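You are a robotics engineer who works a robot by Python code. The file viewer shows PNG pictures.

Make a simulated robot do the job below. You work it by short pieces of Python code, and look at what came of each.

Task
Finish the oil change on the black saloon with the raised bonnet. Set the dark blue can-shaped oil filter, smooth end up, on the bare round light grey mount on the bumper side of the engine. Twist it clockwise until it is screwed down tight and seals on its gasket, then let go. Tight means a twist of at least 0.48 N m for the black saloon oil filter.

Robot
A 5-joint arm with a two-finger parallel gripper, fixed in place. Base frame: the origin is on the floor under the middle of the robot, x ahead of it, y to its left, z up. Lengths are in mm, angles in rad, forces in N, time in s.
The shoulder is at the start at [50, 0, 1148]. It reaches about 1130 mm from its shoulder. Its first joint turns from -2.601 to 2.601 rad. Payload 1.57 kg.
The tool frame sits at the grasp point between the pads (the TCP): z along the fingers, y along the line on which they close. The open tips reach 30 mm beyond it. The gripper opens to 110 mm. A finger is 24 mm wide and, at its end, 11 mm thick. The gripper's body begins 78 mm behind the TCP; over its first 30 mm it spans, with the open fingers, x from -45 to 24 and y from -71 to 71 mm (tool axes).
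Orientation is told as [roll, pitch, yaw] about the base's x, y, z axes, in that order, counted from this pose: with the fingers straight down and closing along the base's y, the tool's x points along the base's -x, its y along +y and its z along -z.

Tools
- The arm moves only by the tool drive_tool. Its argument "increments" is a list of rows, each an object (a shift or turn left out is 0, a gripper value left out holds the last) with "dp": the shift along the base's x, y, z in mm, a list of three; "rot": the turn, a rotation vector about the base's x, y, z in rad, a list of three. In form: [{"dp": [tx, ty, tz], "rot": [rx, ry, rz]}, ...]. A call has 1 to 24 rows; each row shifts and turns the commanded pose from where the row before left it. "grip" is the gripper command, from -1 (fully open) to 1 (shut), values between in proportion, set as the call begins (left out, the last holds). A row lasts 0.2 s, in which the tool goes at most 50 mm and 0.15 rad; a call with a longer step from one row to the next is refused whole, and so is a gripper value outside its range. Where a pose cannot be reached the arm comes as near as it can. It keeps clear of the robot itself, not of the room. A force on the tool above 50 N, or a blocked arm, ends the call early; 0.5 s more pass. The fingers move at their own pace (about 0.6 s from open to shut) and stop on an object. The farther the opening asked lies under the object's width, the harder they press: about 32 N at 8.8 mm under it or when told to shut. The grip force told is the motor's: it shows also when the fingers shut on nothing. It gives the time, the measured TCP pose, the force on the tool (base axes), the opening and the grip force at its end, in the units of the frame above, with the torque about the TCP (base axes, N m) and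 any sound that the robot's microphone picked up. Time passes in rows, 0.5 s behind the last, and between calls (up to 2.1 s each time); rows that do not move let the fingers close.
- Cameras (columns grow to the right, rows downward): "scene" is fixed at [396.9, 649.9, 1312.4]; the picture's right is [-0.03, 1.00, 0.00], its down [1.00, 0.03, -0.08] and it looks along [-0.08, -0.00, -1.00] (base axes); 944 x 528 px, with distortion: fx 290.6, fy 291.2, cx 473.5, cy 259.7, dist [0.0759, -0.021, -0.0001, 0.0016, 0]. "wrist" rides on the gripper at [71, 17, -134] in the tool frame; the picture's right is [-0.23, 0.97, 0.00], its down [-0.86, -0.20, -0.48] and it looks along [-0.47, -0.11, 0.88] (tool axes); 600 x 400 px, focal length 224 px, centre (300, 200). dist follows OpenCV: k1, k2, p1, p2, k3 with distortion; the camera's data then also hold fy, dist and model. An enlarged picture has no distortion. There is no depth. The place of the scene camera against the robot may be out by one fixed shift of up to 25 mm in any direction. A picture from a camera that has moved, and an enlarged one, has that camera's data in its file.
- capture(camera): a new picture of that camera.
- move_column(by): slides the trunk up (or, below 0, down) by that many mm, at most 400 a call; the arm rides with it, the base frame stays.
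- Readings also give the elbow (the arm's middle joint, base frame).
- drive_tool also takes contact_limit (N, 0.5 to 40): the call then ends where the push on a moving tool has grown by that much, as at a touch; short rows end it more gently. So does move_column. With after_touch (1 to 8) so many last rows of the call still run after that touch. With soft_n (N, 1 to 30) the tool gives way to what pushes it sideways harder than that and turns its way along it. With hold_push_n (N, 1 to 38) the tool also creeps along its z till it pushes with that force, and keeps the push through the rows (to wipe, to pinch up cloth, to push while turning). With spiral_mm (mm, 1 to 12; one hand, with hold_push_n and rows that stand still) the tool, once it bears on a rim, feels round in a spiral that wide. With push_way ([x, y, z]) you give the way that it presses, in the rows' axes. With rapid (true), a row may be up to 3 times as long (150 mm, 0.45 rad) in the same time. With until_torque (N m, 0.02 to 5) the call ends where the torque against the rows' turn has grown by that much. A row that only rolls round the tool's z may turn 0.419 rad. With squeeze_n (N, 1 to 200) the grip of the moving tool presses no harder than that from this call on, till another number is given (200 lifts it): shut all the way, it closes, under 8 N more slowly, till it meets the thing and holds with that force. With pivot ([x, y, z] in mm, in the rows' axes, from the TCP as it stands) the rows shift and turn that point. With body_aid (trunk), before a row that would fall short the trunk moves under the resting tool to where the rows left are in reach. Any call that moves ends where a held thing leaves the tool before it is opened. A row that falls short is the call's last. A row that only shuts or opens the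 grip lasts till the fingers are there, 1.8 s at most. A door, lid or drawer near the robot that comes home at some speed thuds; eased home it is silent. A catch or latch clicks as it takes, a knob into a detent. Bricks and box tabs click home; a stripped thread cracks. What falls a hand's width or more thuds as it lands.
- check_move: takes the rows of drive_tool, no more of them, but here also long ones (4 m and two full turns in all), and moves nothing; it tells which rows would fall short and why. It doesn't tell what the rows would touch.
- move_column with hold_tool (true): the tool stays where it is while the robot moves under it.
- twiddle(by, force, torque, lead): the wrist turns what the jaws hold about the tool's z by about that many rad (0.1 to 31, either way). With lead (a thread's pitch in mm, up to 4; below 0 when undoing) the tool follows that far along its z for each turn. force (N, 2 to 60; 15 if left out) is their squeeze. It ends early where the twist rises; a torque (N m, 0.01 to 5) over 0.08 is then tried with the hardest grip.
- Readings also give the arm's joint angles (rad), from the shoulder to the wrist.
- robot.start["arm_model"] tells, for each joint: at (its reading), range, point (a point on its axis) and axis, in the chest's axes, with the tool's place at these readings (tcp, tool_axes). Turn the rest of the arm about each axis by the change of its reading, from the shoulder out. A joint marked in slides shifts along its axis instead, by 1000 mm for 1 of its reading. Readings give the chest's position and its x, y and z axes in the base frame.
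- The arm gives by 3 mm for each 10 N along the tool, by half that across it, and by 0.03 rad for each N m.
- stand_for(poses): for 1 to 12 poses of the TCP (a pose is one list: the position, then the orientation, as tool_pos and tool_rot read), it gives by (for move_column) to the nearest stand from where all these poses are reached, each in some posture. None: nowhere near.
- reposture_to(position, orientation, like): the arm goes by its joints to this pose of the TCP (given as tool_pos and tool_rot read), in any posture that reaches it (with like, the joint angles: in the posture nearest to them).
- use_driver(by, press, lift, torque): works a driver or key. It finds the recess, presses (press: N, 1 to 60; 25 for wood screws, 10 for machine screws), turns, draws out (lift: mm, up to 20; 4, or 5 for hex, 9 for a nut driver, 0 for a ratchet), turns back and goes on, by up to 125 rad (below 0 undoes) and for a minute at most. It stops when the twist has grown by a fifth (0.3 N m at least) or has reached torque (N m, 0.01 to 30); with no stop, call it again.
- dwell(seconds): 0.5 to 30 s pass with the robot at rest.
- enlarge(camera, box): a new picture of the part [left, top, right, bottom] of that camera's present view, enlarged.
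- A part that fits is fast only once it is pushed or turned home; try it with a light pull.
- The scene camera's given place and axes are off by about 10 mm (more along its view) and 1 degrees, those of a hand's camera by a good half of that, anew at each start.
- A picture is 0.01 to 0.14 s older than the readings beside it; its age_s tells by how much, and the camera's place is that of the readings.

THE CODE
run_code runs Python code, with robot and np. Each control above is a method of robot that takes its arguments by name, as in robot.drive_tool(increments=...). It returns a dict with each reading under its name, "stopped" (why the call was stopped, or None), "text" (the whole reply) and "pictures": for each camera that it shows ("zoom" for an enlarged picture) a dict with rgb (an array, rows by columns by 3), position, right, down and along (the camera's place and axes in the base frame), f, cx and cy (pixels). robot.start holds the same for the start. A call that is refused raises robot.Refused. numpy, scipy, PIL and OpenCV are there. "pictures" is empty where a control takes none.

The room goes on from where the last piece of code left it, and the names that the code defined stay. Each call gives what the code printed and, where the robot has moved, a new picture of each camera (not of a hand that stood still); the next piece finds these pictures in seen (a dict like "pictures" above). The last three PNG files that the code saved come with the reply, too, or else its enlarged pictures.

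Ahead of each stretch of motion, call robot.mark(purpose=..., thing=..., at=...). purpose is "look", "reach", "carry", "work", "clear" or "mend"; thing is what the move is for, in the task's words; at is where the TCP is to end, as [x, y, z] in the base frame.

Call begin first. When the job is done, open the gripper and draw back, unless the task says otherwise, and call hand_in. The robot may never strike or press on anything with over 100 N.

Request:
begin()

```text
The code runs in /workdir/runs/start0.
clock: 0.0
tool_pos: [82.0, 675.4, 911.0]
tool_rot: [0.0, 0.0, -0.001]
force: [0.6, -0.2, -0.5]
wrist_torque: [-0.01, 0.03, 0.01]
finger_gap: 110.2
finger_force: 0.1
joint angles: [-1.525, 0.0, 0.0, 0.155, 0.0, -1.571, 1.524]
elbow: [78.0, 576.6, 1149.7]
trunk travel left (down, up): [-643.0, 327.0]
chest position: [-0.7, -0.1, 1148.8]
chest axes: [[1.0, 0.0, 0.0001], [0.0, 1.0, -0.0001], [-0.0001, 0.0001, 1.0]]
at 0 s; pictures: scene, wrist
```

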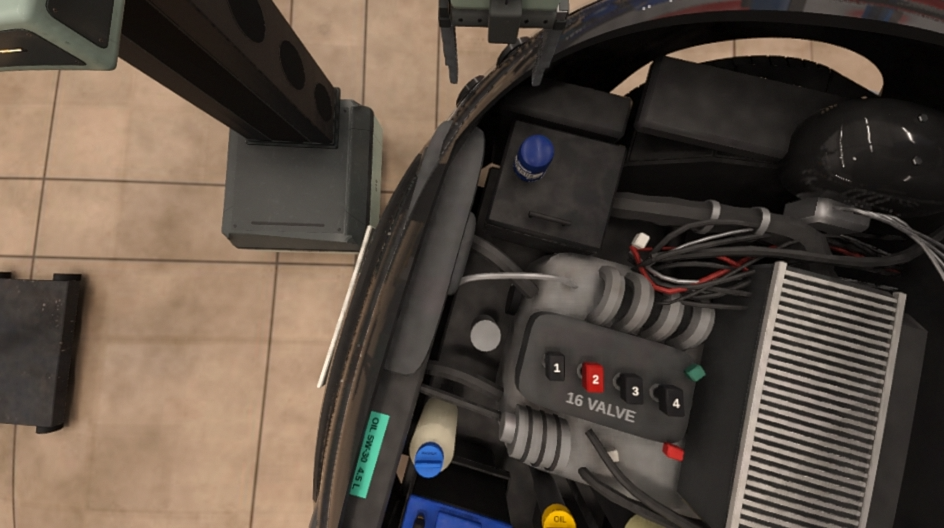

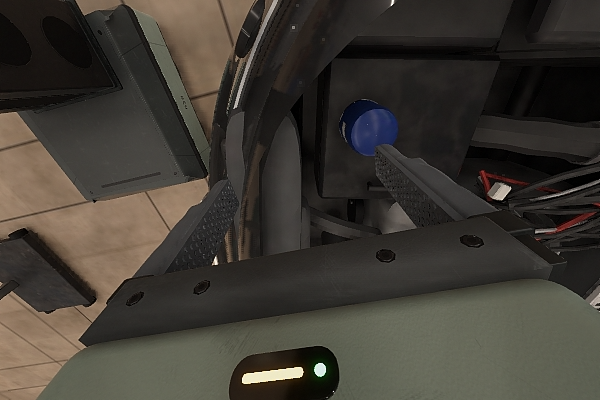

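```python
import json
from PIL import Image
s=robot.start
for k,v in s.items():
    if k!='pictures': print(k, v)
for c,p in s['pictures'].items():
    print(c,{k:v for k,v in p.items() if k!='rgb'})
z1=robot.enlarge(camera='scene',box=[490,115,580,200])
z2=robot.enlarge(camera='scene',box=[440,290,530,375])
z3=robot.enlarge(camera='wrist',box=[320,80,420,180])
for z in (z1,z2,z3):
    p=z['pictures']['zoom']; print(p['rgb'].shape,{k:v for k,v in p.items() if k!='rgb'})
```

```text
stopped None
text clock: 0.0
tool_pos: [82.0, 675.4, 911.0]
tool_rot: [0.0, 0.0, -0.001]
force: [0.6, -0.2, -0.5]
wrist_torque: [-0.01, 0.03, 0.01]
finger_gap: 110.2
finger_force: 0.1
joint angles: [-1.525, 0.0, 0.0, 0.155, 0.0, -1.571, 1.524]
elbow: [78.0, 576.6, 1149.7]
trunk travel left (down, up): [-643.0, 327.0]
chest position: [-0.7, -0.1, 1148.8]
chest axes: [[1.0, 0.0, 0.0001], [0.0, 1.0, -0.0001], [-0.0001, 0.0001, 1.0]]
clock 0.0
tool_pos [82.0, 675.4, 911.0]
tool_rot [0.0, 0.0, -0.001]
force [0.6, -0.2, -0.5]
wrist_torque [-0.01, 0.03, 0.01]
finger_gap 110.2
finger_force 0.1
joint angles [-1.525, 0.0, 0.0, 0.155, 0.0, -1.571, 1.524]
elbow [78.0, 576.6, 1149.7]
trunk travel left (down, up) [-643.0, 327.0]
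chest position [-0.7, -0.1, 1148.8]
chest axes [[1.0, 0.0, 0.0001], [0.0, 1.0, -0.0001], [-0.0001, 0.0001, 1.0]]
arm_model {'at': [-1.52455, 0.00017, 0.0, 0.15516, 0.0, -1.57062, 1.52455], 'range': [[-2.56563, 2.56563], [0.0, 0.0], [0.0, 0.0], [0.0, 0.38397], [-2.86234, 2.86234], [-2.00713, 2.00713], [-3.00197, 3.00197]], 'point': [[50.1, -0.1, -109.9], [50.1, -0.1, 0.1], [68.6, 399.5, 0.2], [76.6, 574.5, 0.2], [76.6, 574.5, 0.2], [81.3, 674.4, 0.2], [81.3, 674.4, -64.8]], 'axis': [[-0.0001, 0.0001, -1.0], [0.0, 0.0, 0.0], [0.0, 0.0, 0.0], [0.0462, 0.9989, 0.0001], [0.0462, 0.9989, 0.0001], [0.9989, -0.0462, -0.0001], [-0.0001, 0.0002, -1.0]], 'slides': [False, False, False, True, False, False, False], 'tcp': [81.2, 674.4, -237.8], 'tool_axes': [[-1.0, -0.0001, 0.0001], [-0.0001, 1.0, 0.0002], [-0.0001, 0.0002, -1.0]]}
scene {'position': array([ 396.9,  649.9, 1312.4]), 'right': array([-0.0252,  0.9997,  0.    ]), 'down': array([ 0.9967,  0.0251, -0.077 ]), 'along': array([-0.077 , -0.0019, -0.997 ]), 'f': 290.6, 'cx': 473.5, 'cy': 259.7, 'fy': 291.2, 'dist': array([ 0.0759, -0.021 , -0.0001,  0.0016,  0.    ]), 'model': 'radial', 'age_s': 0.109}
wrist {'position': array([  10.6,  691. , 1044.1]), 'right': array([2.266e-01, 9.740e-01, 8.000e-04]), 'down': array([ 0.8553, -0.1995,  0.4781]), 'along': array([ 0.4658, -0.1077, -0.8783]), 'f': 224.5, 'cx': 300.0, 'cy': 200.0, 'age_s': 0.108}
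(523, 944, 3) {'position': array([ 396.9,  649.9, 1312.4]), 'right': array([-0.0252,  0.9997,  0.    ]), 'down': array([ 0.9967,  0.0251, -0.077 ]), 'along': array([-0.077 , -0.0019, -0.997 ]), 'f': 1827.4, 'cx': 91.1, 'cy': 892.3, 'age_s': 0.109}
(523, 944, 3) {'position': array([ 396.9,  649.9, 1312.4]), 'right': array([-0.0252,  0.9997,  0.    ]), 'down': array([ 0.9967,  0.0251, -0.077 ]), 'along': array([-0.077 , -0.0019, -0.997 ]), 'f': 1816.6, 'cx': 400.7, 'cy': -188.3, 'age_s': 0.109}
(400, 600, 3) {'position': array([  10.6,  691. , 1044.1]), 'right': array([2.266e-01, 9.740e-01, 8.000e-04]), 'down': array([ 0.8553, -0.1995,  0.4781]), 'along': array([ 0.4658, -0.1077, -0.8783]), 'f': 897.9, 'cx': 20.0, 'cy': 480.0, 'age_s': 0.108}
at 0 s; pictures: 002_zoom.png, 003_zoom.png, 004_zoom.png
```

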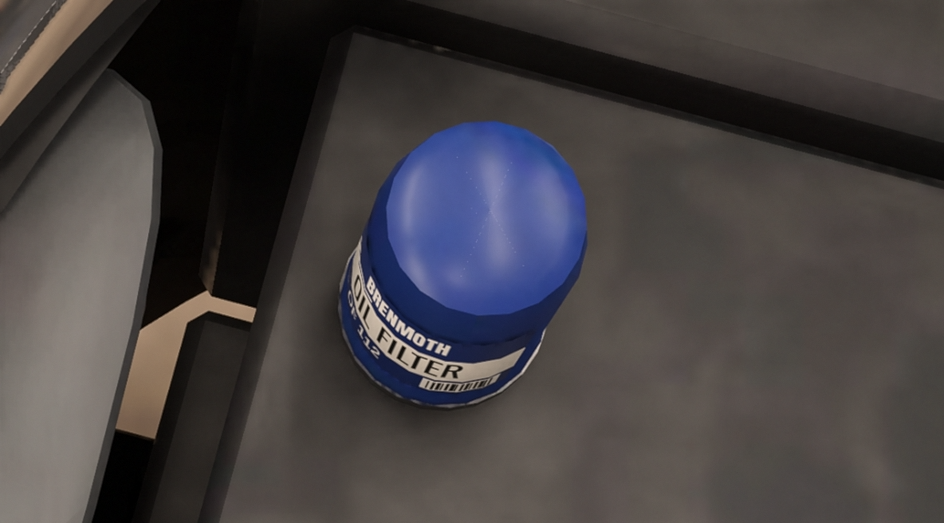

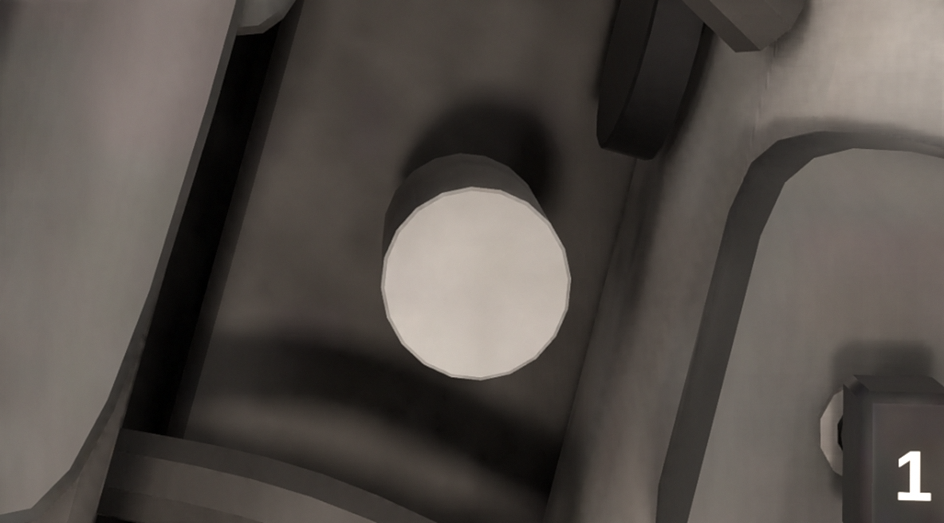

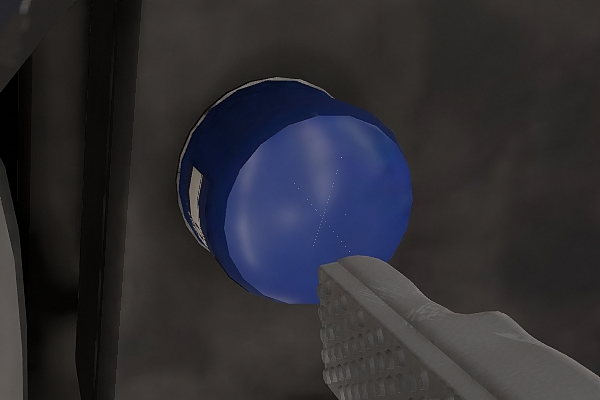

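```python
def ray(p,u,v):
    d=np.array(p['along'])+np.array(p['right'])*(u-p['cx'])/p['f']+np.array(p['down'])*(v-p['cy'])/p.get('fy',p['f'])
    return np.array(p['position'],float), d/np.linalg.norm(d)
def tri(rs):
    A=np.zeros((3,3));b=np.zeros(3)
    for o,d in rs:
        M=np.eye(3)-np.outer(d,d);A+=M;b+=M@o
    x=np.linalg.solve(A,b)
    return x,[np.linalg.norm(np.cross(x-o,d)) for o,d in rs]
def atz(r,z):
    o,d=r;return o+d*(z-o[2])/d[2]
def proj(p,X):
    q=np.array(X)-p['position'];z=q@p['along']
    return np.stack([p['cx']+p['f']*(q@p['right'])/z,p['cy']+p.get('fy',p['f'])*(q@p['down'])/z],-1)
P1,P2,P3=[z['pictures']['zoom'] for z in (z1,z2,z3)]
x,e=tri([ray(P1,490,215),ray(P3,324,213)]);print(x,e)
for z in (760,780,800):
    print(z,atz(ray(P1,490,215),z),atz(ray(P3,324,213),z), np.linalg.norm(atz(ray(P1,387,215),z)-atz(ray(P1,587,215),z)),np.linalg.norm(atz(ray(P3,225,213),z)-atz(ray(P3,412,213),z)))
for z in (600,650,700,750):
    print(z,atz(ray(P2,476,283),z),np.linalg.norm(atz(ray(P2,381,283),z)-atz(ray(P2,571,283),z)))
print(robot.check_move(increments=[{'dp':[0,0,-20]},{'dp':[0,0,-20]},{'dp':[0,0,-20]},{'dp':[0,0,-50]}])['text'])
print(robot.check_move(increments=[{'dp':[80,80,0]},{'dp':[350,-80,0]}])['text'])
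z4=robot.enlarge(camera='scene',box=[410,0,600,110])
z5=robot.enlarge(camera='scene',box=[360,200,640,450])
z6=robot.enlarge(camera='scene',box=[360,0,700,280])
```

```text
[108.88698771 784.25373846 696.26145224] [np.float64(2.5985484054394385), np.float64(2.5985484054393573)]
760 [139.13320676 767.98193666 760.        ] [ 90.85304358 769.35980357 760.        ] 62.427439159973076 58.01192157857326
780 [148.46582056 763.70670362 780.        ] [ 85.2034101  763.84344992 780.        ] 60.16721326714282 53.92801298451666
800 [157.79843437 759.43147058 800.        ] [ 79.55377662 758.32709627 800.        ] 57.90698737431245 49.84410439046018
600 [523.36962393 682.15878433 600.        ] 73.26806582451395
650 [514.49331681 679.89469222 650.        ] 68.12572543817795
700 [505.61700968 677.63060012 700.        ] 62.98338505184206
750 [496.74070255 675.36650801 750.        ] 57.84104466550629
would fall short: row 1, 2, 3, 4 (row 1: the arm can't take that pose from this posture; short by 20.0 mm and 0.0 rad; no clear posture reaches the last pose from here; with body_aid the robot looks for a place from which the rows are in reach)
every row is in reach
at 0 s; pictures: scene, wrist, 007_zoom.png, 008_zoom.png, 009_zoom.png
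```

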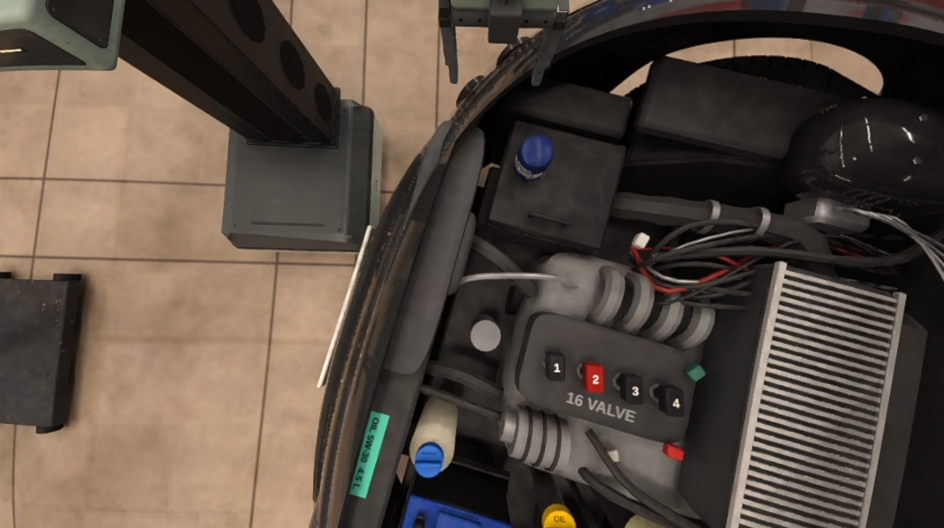

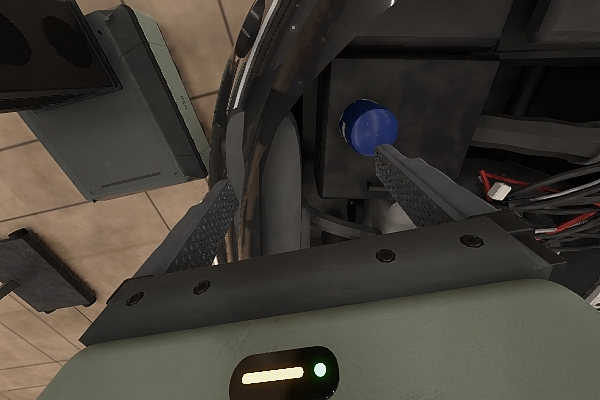

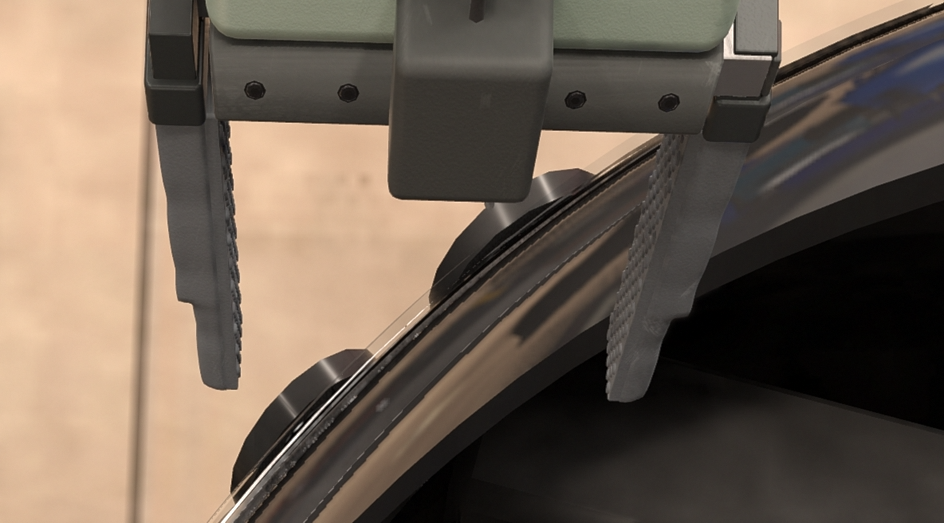

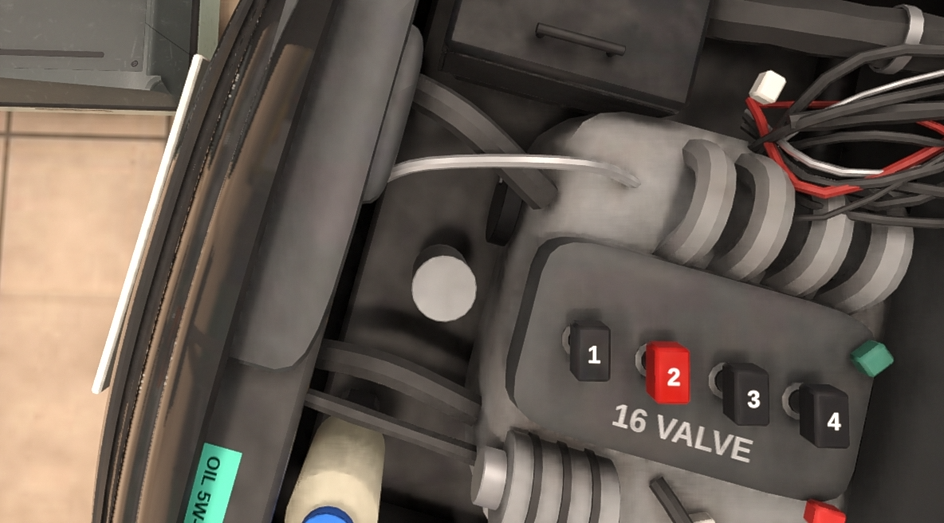

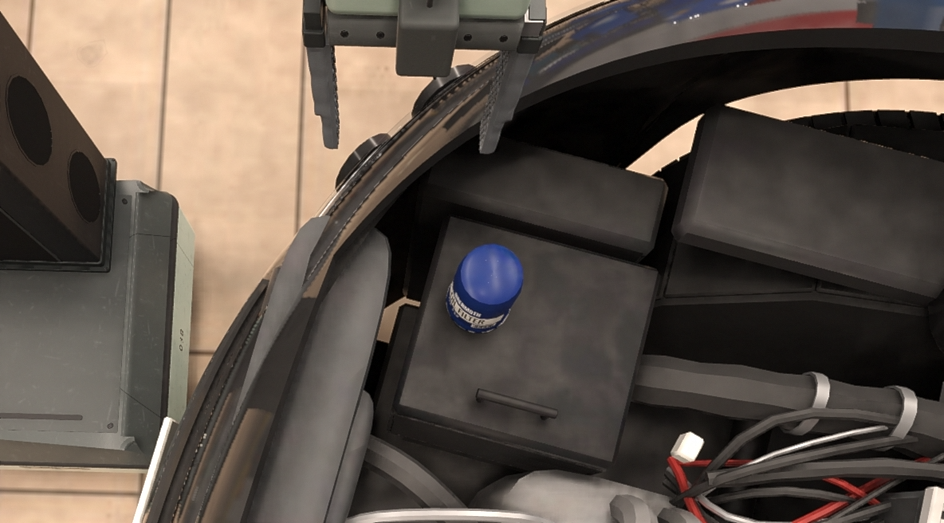

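```python
P4=z4['pictures']['zoom']
for y in (675.4-55.1,675.4+55.1):
    for xx in (82-8,82+8,82+12):
        print(y,xx,proj(P4,[xx,y,881]))
print(tri([ray(P1,443,306),ray(P3,268,170)]))
print(robot.check_move(increments=[{'dp':[0,0,-3]}])['text'])
print(robot.check_move(increments=[{'dp':[0,0,8]}])['text'])
try: print(robot.check_move(increments=[{'dp':[27,108,-100],'rot':[0,0,1.45]}],body_aid='trunk')['text'])
except Exception as e: print(e)
print(robot.stand_for(poses=[[109,784,675,0,0,1.45]]))
print([m for m in dir(robot) if not m.startswith('_')])
W0=robot.capture(camera='wrist')['pictures']['wrist']
W0a=robot.enlarge(camera='wrist',box=[200,0,500,200])['pictures']['zoom']
W0b=robot.enlarge(camera='wrist',box=[320,95,420,162])['pictures']['zoom']
```

```text
620.3 74 [249.27019373 320.87374714]
620.3 90 [247.76900449 370.22180812]
620.3 94 [247.39243269 382.60071889]
730.5 74 [606.95323964 329.4227525 ]
730.5 90 [606.4228766 378.8168135]
730.5 94 [606.28983537 391.2072827 ]
(array([107.19689934, 783.90015025, 611.86323373]), [np.float64(2.428843266215411), np.float64(2.42884326621557)])
every row is in reach
would fall short: row 1 (row 1: the arm can't take that pose from this posture; short by 8.0 mm and 0.0 rad; no clear posture reaches the last pose from here; it does with the tool turned by [-0.262, 0.0, 0.0] rad about the base axes; with body_aid the robot looks for a place from which the rows are in reach)
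would fall short: row 1 (row 1: the arm can't take that pose from this posture; short by 149.0 mm and 1.431 rad; the last pose is in reach with the trunk moved by -100.0 mm; with body_aid the robot looks for a place from which the rows are in reach)
{'stopped': None, 'text': 'by: None', 'by': None, 'pictures': {}}
['Refused', 'start']
at 0 s; pictures: scene, wrist, 016_zoom.png, 017_zoom.png
```

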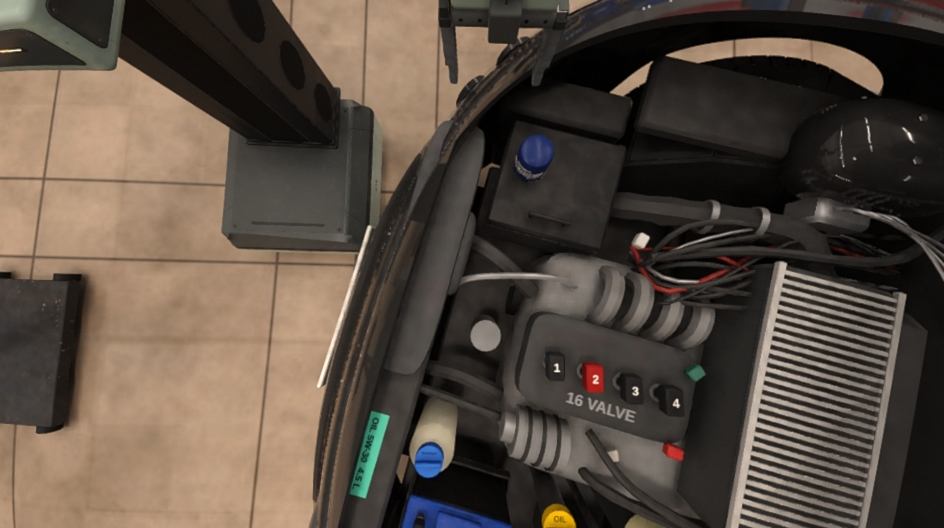

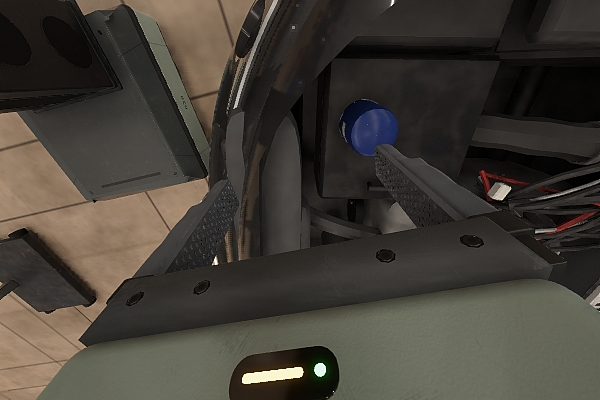

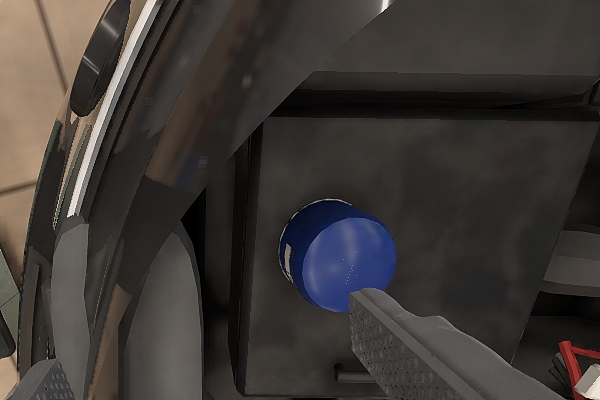

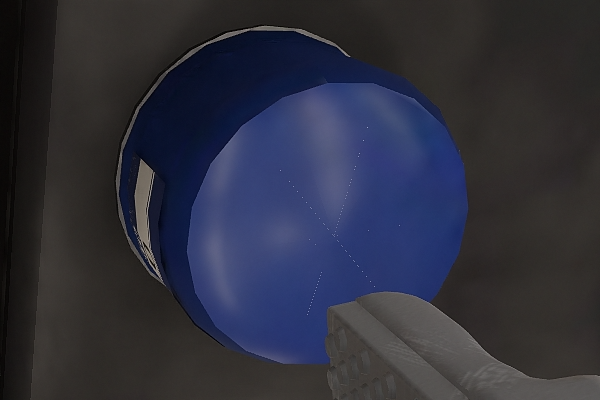

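```python
def show(r):
    print(r['text'])
def ease(n):
    t=np.linspace(0,1,n+1)
    w=np.minimum(1,np.minimum(np.arange(1,n+1),np.arange(n,0,-1))/2.0)
    return w/w.sum()
def rows(dp,yaw,n):
    return [{'dp':[float(a) for a in np.array(dp)*w],'rot':[0,0,float(yaw*w)]} for w in ease(n)]
R=rows([109-82,785-675.4,0],1.45,11)
print(robot.check_move(increments=R)['text'])
robot.mark(purpose='reach',thing='dark blue oil filter',at=[109,785,911])
r=robot.drive_tool(increments=R,grip=-1);show(r)
W1=robot.capture(camera='wrist')['pictures']['wrist']
def zoomat(cam,Wp,X,w):
    u,v=proj(Wp,X);h=w*2/3
    l=int(np.clip(u-w/2,0,600-w));t=int(np.clip(v-h/2,0,400-h))
    return robot.enlarge(camera=cam,box=[l,t,int(l+w),int(t+h)])['pictures']['zoom']
W1f=zoomat('wrist',W1,[109,784,670],102)
W1m=zoomat('wrist',W1,[515,680,640],102)
W1w=zoomat('wrist',W1,[515,680,640],240)
```

```text
every row is in reach
clock: 2.6
tool_pos: [108.3, 785.7, 910.0]
tool_rot: [0.003, 0.003, 1.457]
force: [0.7, 0.2, 0.5]
wrist_torque: [0.01, 0.0, -0.01]
finger_gap: 110.2
finger_force: 0.1
joint angles: [-1.496, 0.0, 0.0, 0.267, 0.003, -1.574, 0.04]
elbow: [102.3, 682.4, 1148.4]
joints allow a turn about the tool's z of: [2.967, -2.967]
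trunk travel left (down, up): [-643.0, 327.0]
chest position: [-0.7, -0.1, 1148.8]
chest axes: [[1.0, 0.0, 0.0], [0.0, 1.0, -0.0001], [0.0, 0.0001, 1.0]]
at 3 s; pictures: scene, wrist, 022_zoom.png, 023_zoom.png, 024_zoom.png
```

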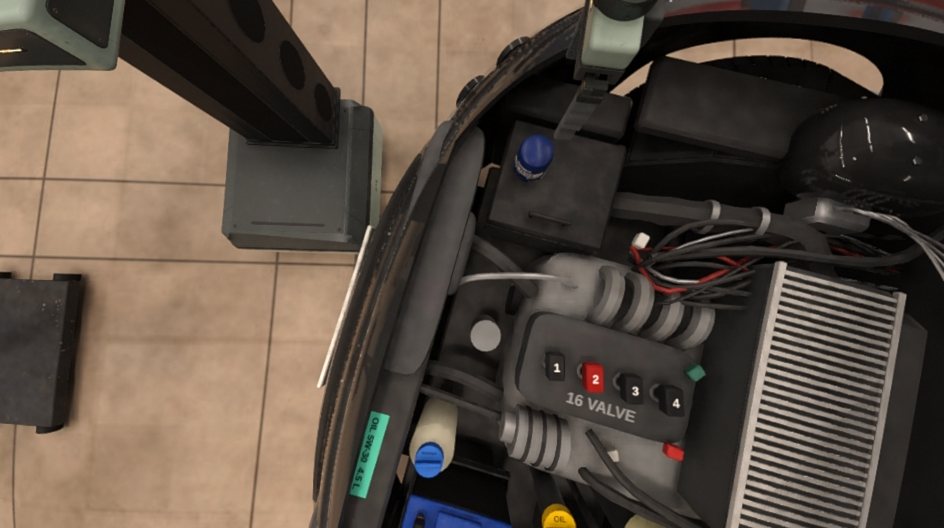

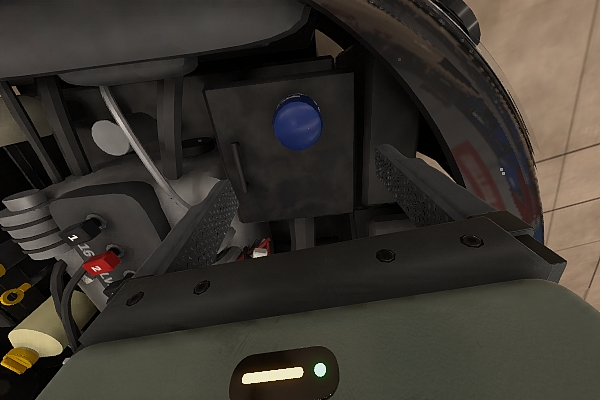

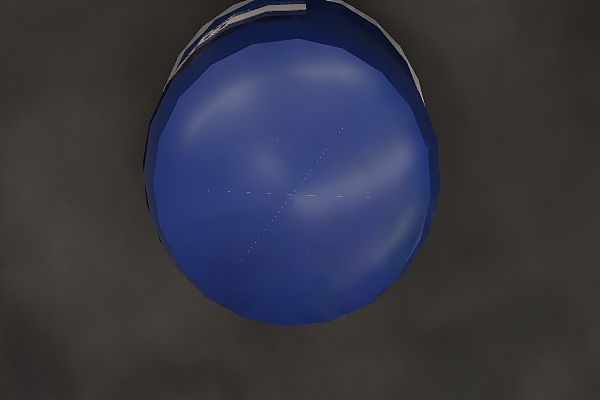

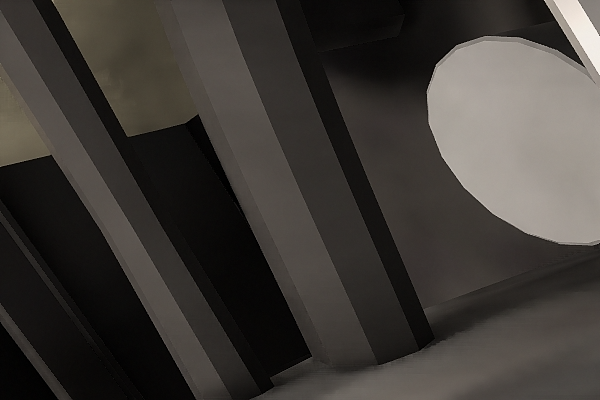

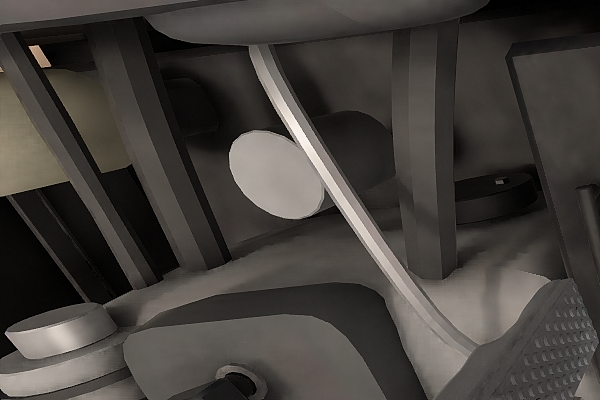

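```python
P5=z5['pictures']['zoom'];P6=z6['pictures']['zoom']
print('filter',tri([ray(P1,490,215),ray(W0b,334,235),ray(W1f,293,195)]))
print('filter ww',tri([ray(W0b,334,235),ray(W1f,293,195)]))
print('mount',tri([ray(P2,476,283),ray(W1w,278,176)]))
print('plug1',tri([ray(P5,594,354),ray(W1,73,237)]))
print('plug2',tri([ray(P5,674,377),ray(W1,97,268)]))
print('pipe end',tri([ray(P5,392,175),ray(W1w,260,46)]))
W1m=robot.enlarge(camera='wrist',box=[60,104,162,172])['pictures']['zoom']
W1e=robot.enlarge(camera='wrist',box=[0,160,240,320])['pictures']['zoom']
W1b=robot.enlarge(camera='wrist',box=[180,20,480,220])['pictures']['zoom']
```

```text
filter (array([109.41983406, 780.90915514, 698.51171523]), [np.float64(0.9710934206213638), np.float64(4.676704574577569), np.float64(4.957786852938747)])
filter ww (array([105.302175 , 776.1053233, 719.6002492]), [np.float64(4.143129336758051), np.float64(4.143129336758098)])
mount (array([537.82789216, 684.04217866, 516.72410562]), [np.float64(1.9101432752410825), np.float64(1.910143275241173)])
plug1 (array([559.26142662, 816.35625654, 716.00336927]), [np.float64(1.7152680213814822), np.float64(1.715268021381541)])
plug2 (array([579.26834099, 892.96872774, 713.0977866 ]), [np.float64(0.8775645140696554), np.float64(0.8775645140694919)])
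pipe end (array([396.80332211, 618.07142974, 622.56237334]), [np.float64(2.7910123992176388), np.float64(2.7910123992175246)])
at 3 s; pictures: 026_zoom.png, 027_zoom.png, 028_zoom.png
```

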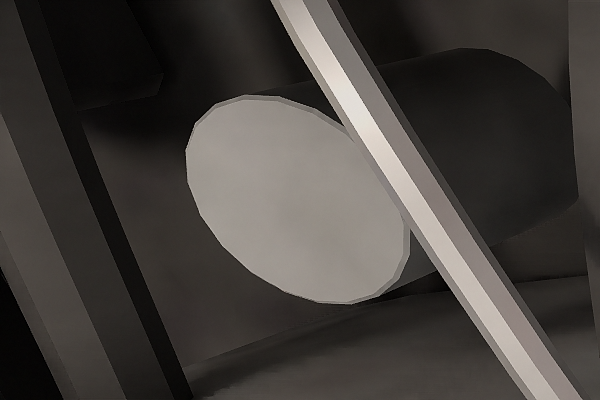

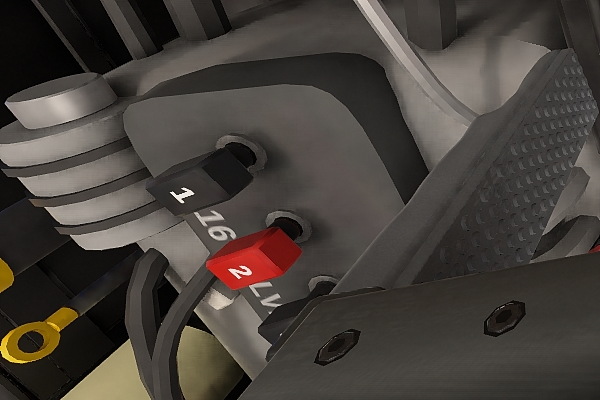

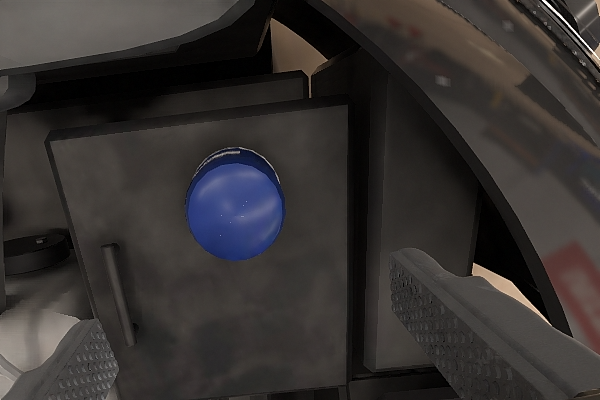

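```python
import cv2
def draw(P,sets,name,sc=1):
    im=np.ascontiguousarray(P['rgb']).copy()
    im=(255*(im/255.)**0.6).astype(np.uint8)
    if sc!=1: im=cv2.resize(im,None,fx=sc,fy=sc,interpolation=cv2.INTER_CUBIC)
    for X,c in sets:
        for u,v in np.atleast_2d(proj(P,X)):
            cv2.circle(im,(int(round(u*sc)),int(round(v*sc))),2,c,-1)
    Image.fromarray(im).save(name)
S7=robot.enlarge(camera='scene',box=[430,30,640,150])['pictures']['zoom']
edge=[(300,0),(350,45),(400,95),(450,148),(500,220),(540,300)]
cols={650:(255,0,0),700:(0,255,0),750:(0,255,255),800:(255,255,0)}
sets=[(np.array([atz(ray(W1b,*e),z) for e in edge]),c) for z,c in cols.items()]
draw(S7,sets,'a.png');draw(W0,sets,'b.png',2);draw(W1b,sets,'c.png',2)
```

```text
at 3 s; pictures: a.png, b.png, c.png
```

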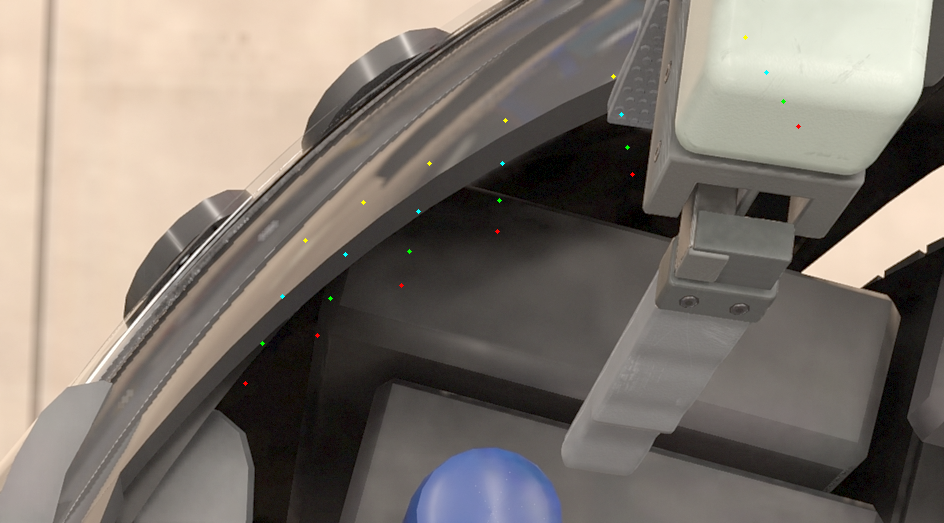

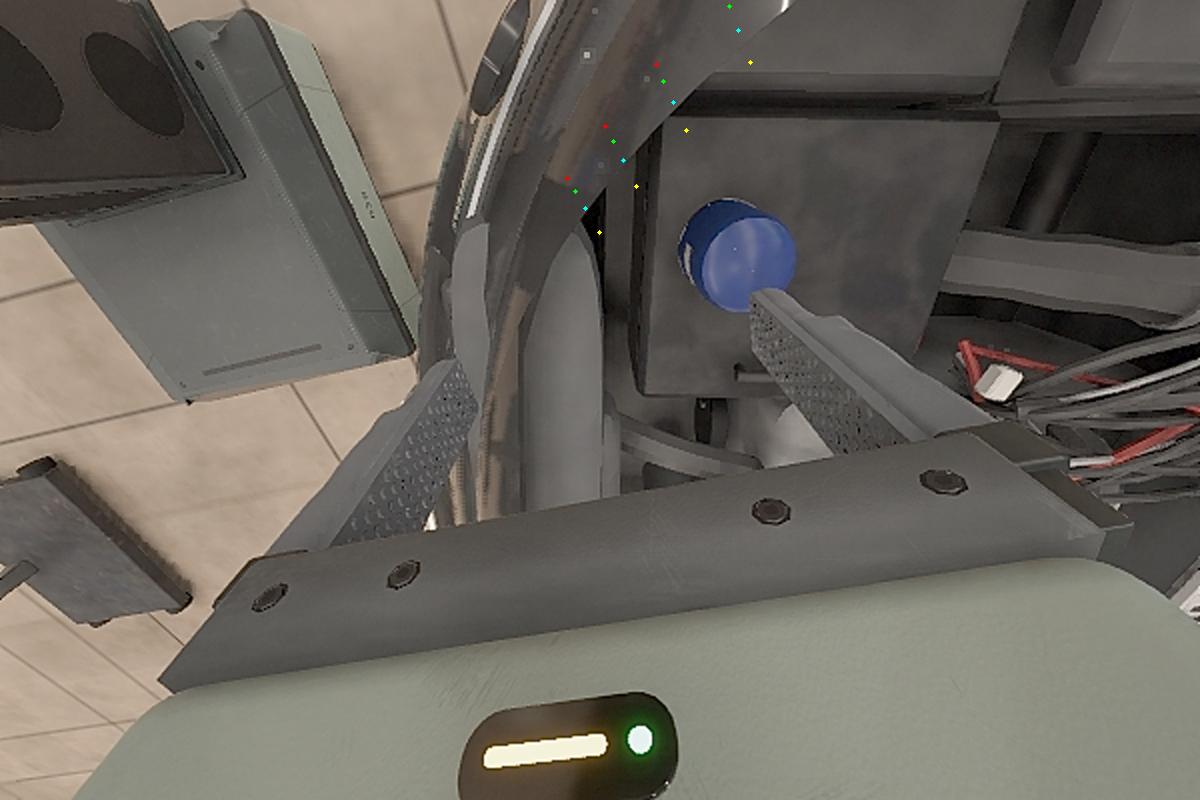

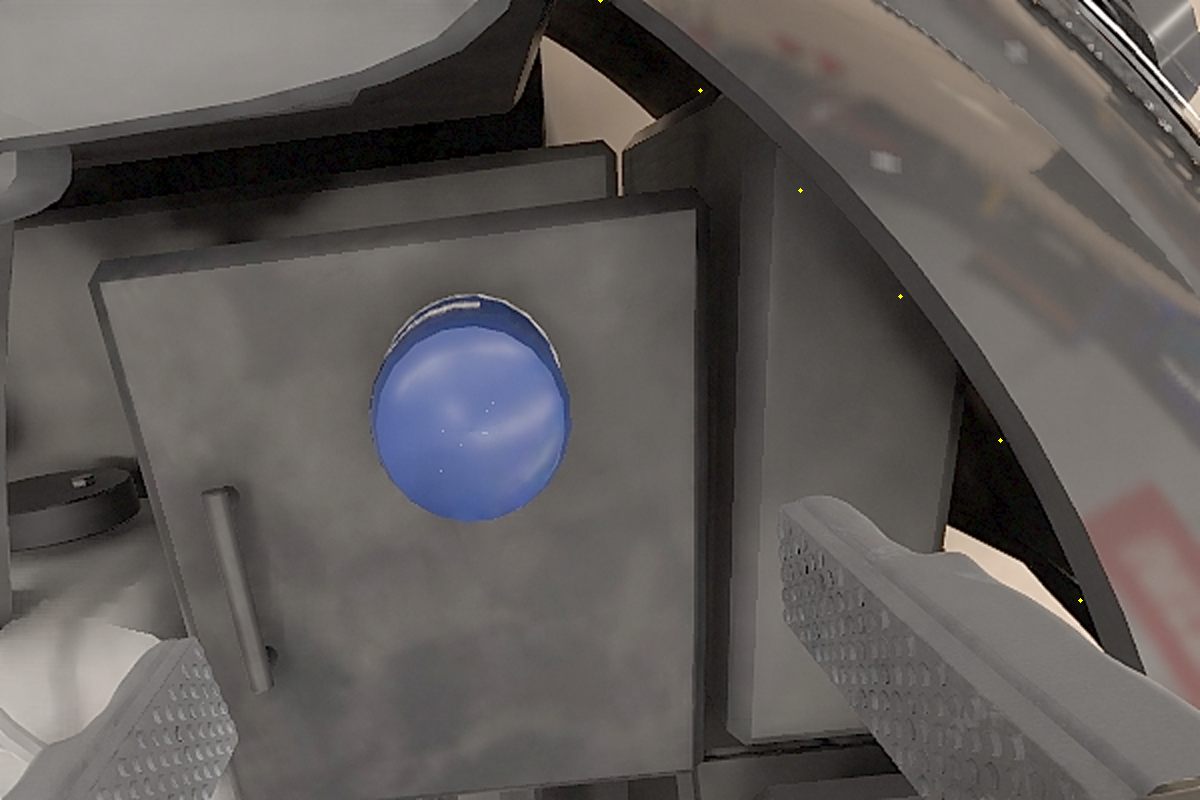

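```python
from scipy.spatial.transform import Rotation as Rot
from scipy.optimize import least_squares
def toolR(rot): return Rot.from_euler('xyz',rot).as_matrix()@np.diag([-1.,1,-1])
T0=(np.array(s['tool_pos']),toolR(s['tool_rot']));T1=(np.array(r['tool_pos']),toolR(r['tool_rot']))
for e in [(305,0),(357,45),(412,95),(462,148),(502,220),(548,300)]:
    X=atz(ray(W1b,*e),755);print(X.round(),(T1[1].T@(X-T1[0])).round())
for T,W in((T0,W0),(T1,W1)):
    print(T[1].T@(W['position']-T[0]),T[1].T@W['along'],T[1].T@W['right'])
draw(W0a,[],'a.png',2);draw(P6,[],'b.png',2);draw(W1,[],'c.png',2)
```

```text
[ 34. 677. 755.] [115.  61. 156.]
[ 13. 705. 755.] [ 90.  85. 156.]
[-10. 738. 755.] [ 60. 112. 156.]
[-33. 775. 755.] [ 27. 139. 155.]
[-52. 825. 755.] [-21. 163. 155.]
[-78. 891. 755.] [-84. 196. 155.]
[  71.4155643    15.52859221 -133.1       ] [-0.46590747 -0.10723415  0.8783    ] [-2.25625887e-01  9.74226113e-01 -8.00000000e-04]
[  72.62171549   16.70775277 -134.23322032] [-0.46548775 -0.1105758   0.87807972] [-2.29763144e-01  9.73287657e-01  7.30563631e-04]
at 3 s; pictures: a.png, b.png, c.png
```

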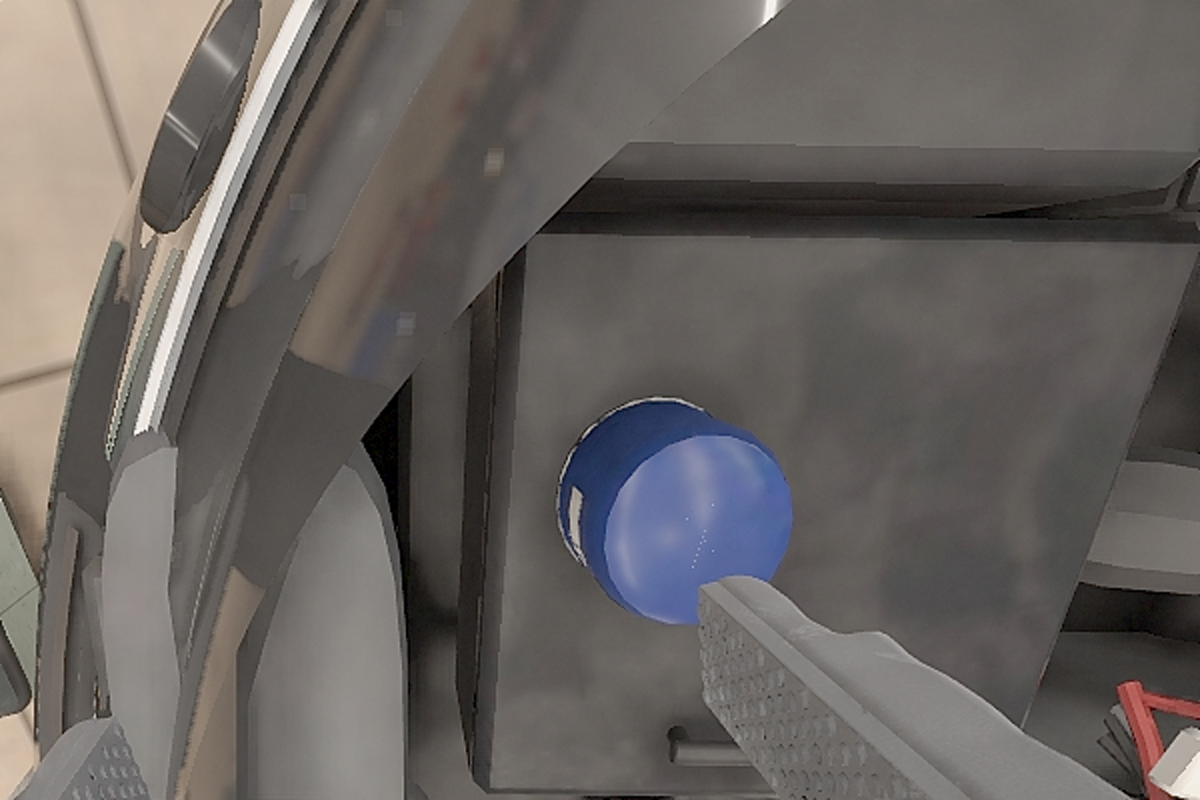

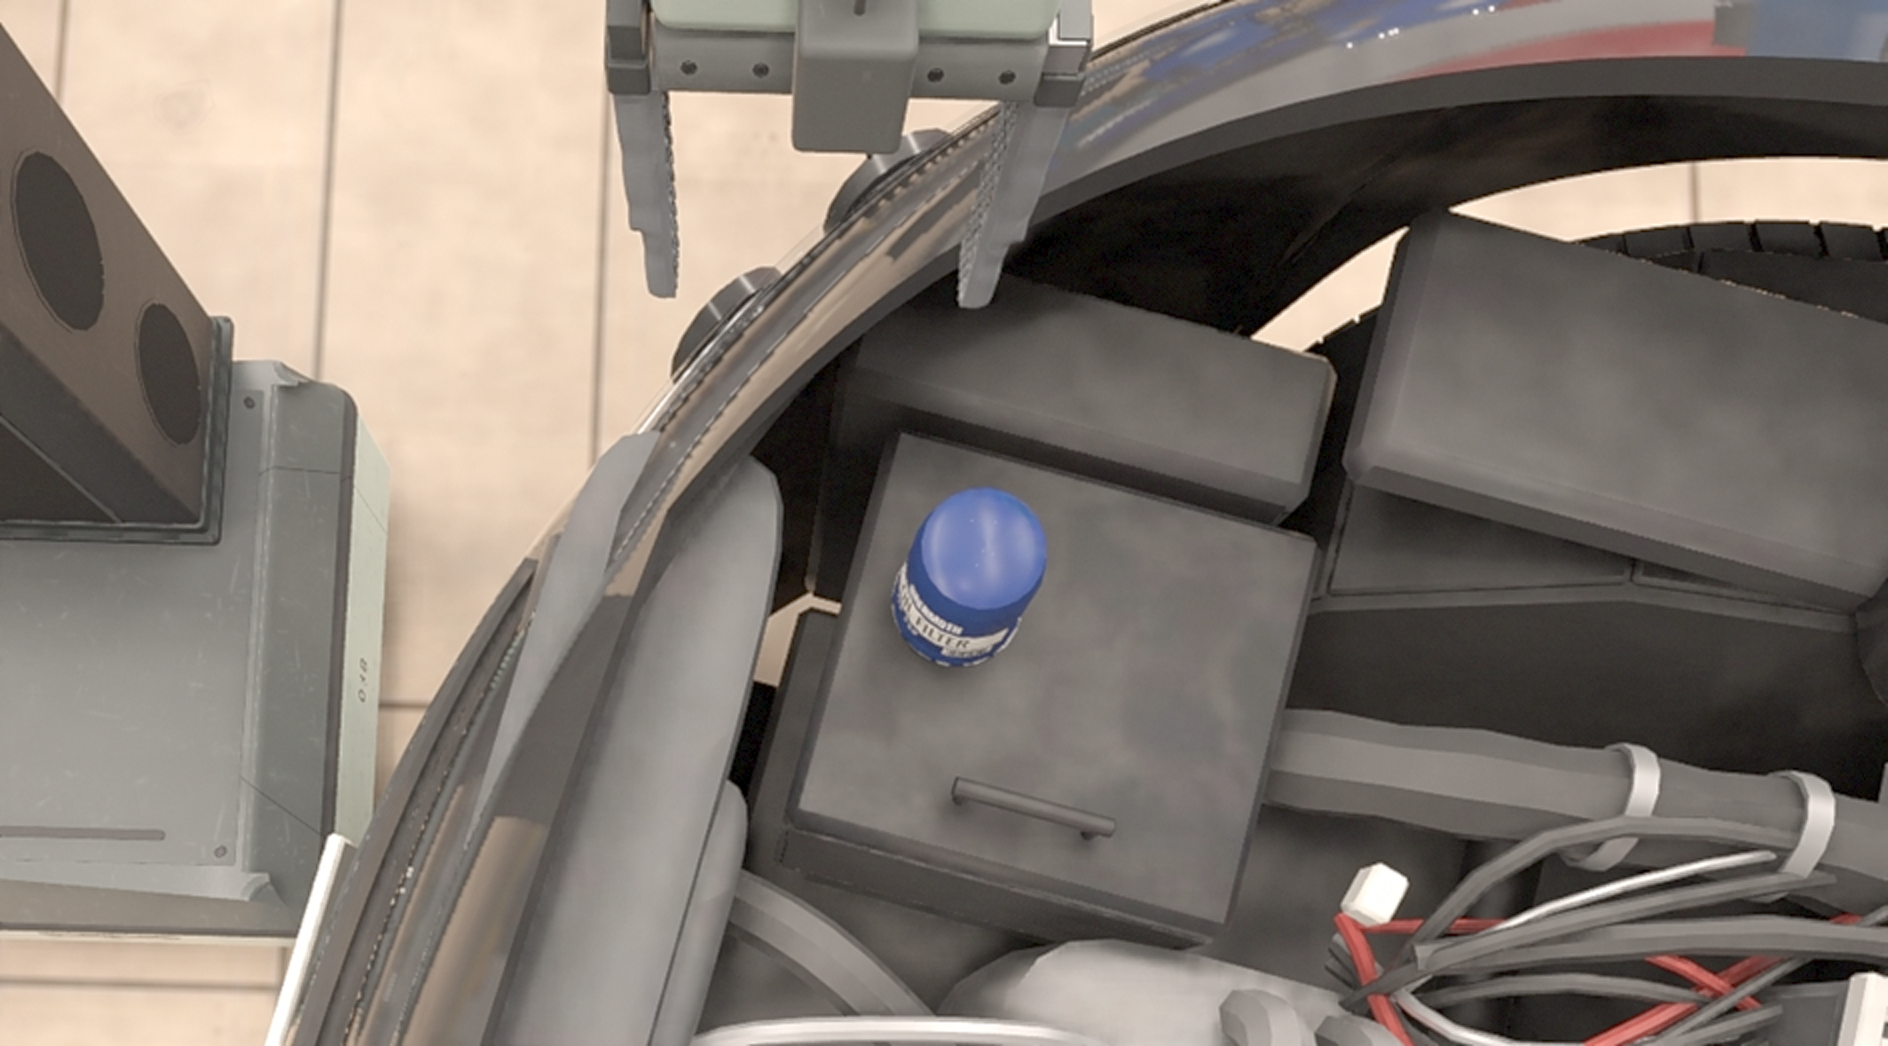

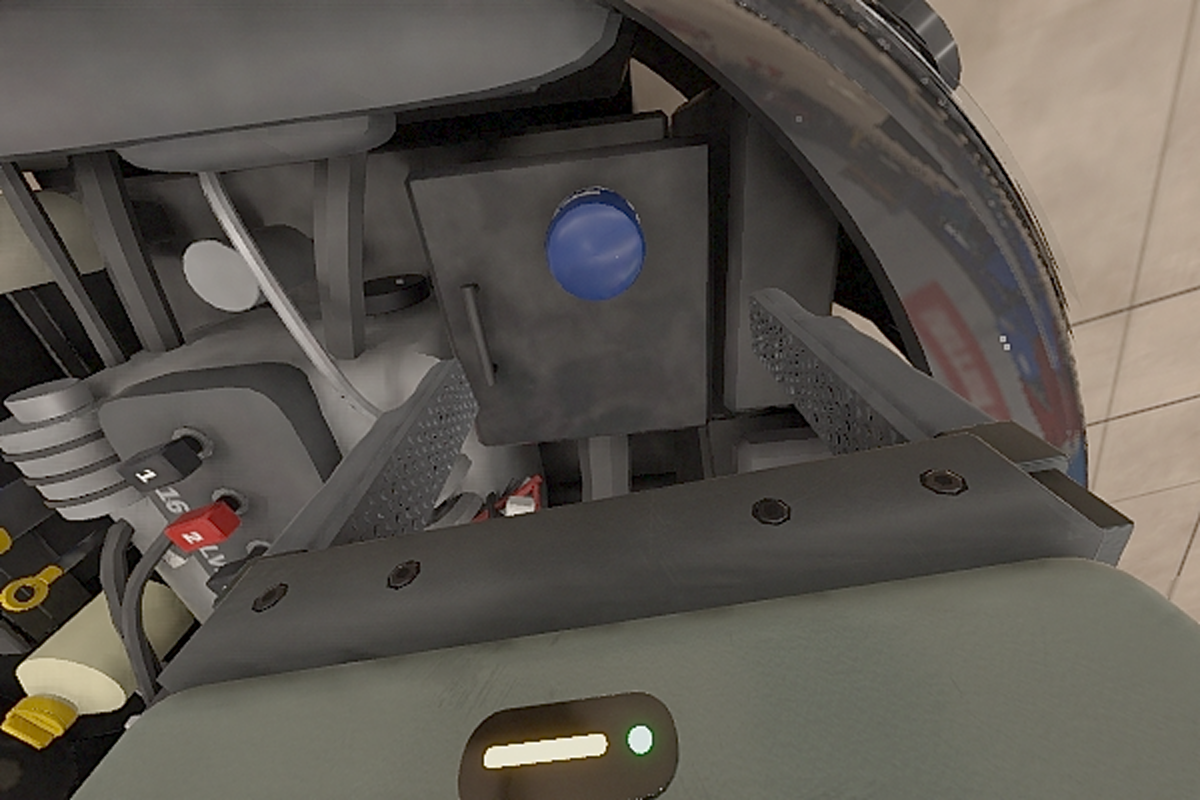

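```python
robot.mark(purpose='reach',thing='dark blue oil filter',at=[108,785,750])
r=robot.move_column(by=-160);show(r)
T2=(np.array(r['tool_pos']),toolR(r['tool_rot']))
W2=robot.capture(camera='wrist')['pictures']['wrist']
W2f=zoomat('wrist',W2,[109,781,690],150)
W2m=zoomat('wrist',W2,[538,684,517],102)
S8=robot.enlarge(camera='scene',box=[480,80,600,200])['pictures']['zoom']
draw(W2,[],'a.png',2);draw(W2f,[],'b.png',2);draw(S8,[],'c.png',2)
```

```text
clock: 5.0
tool_pos: [109.1, 784.7, 750.3]
tool_rot: [0.003, 0.003, 1.453]
force: [0.5, 0.1, -0.4]
wrist_torque: [-0.05, 0.03, 0.01]
finger_gap: 110.2
finger_force: 0.1
joint angles: [-1.496, 0.0, 0.0, 0.267, 0.002, -1.573, 0.044]
elbow: [105.5, 683.5, 986.6]
trunk travel left (down, up): [-483.0, 487.0]
chest position: [0.5, 0.5, 988.6]
chest axes: [[1.0, 0.0, 0.0001], [0.0, 1.0, -0.0001], [-0.0001, 0.0001, 1.0]]
at 5 s; pictures: scene, wrist, a.png, b.png, c.png
```

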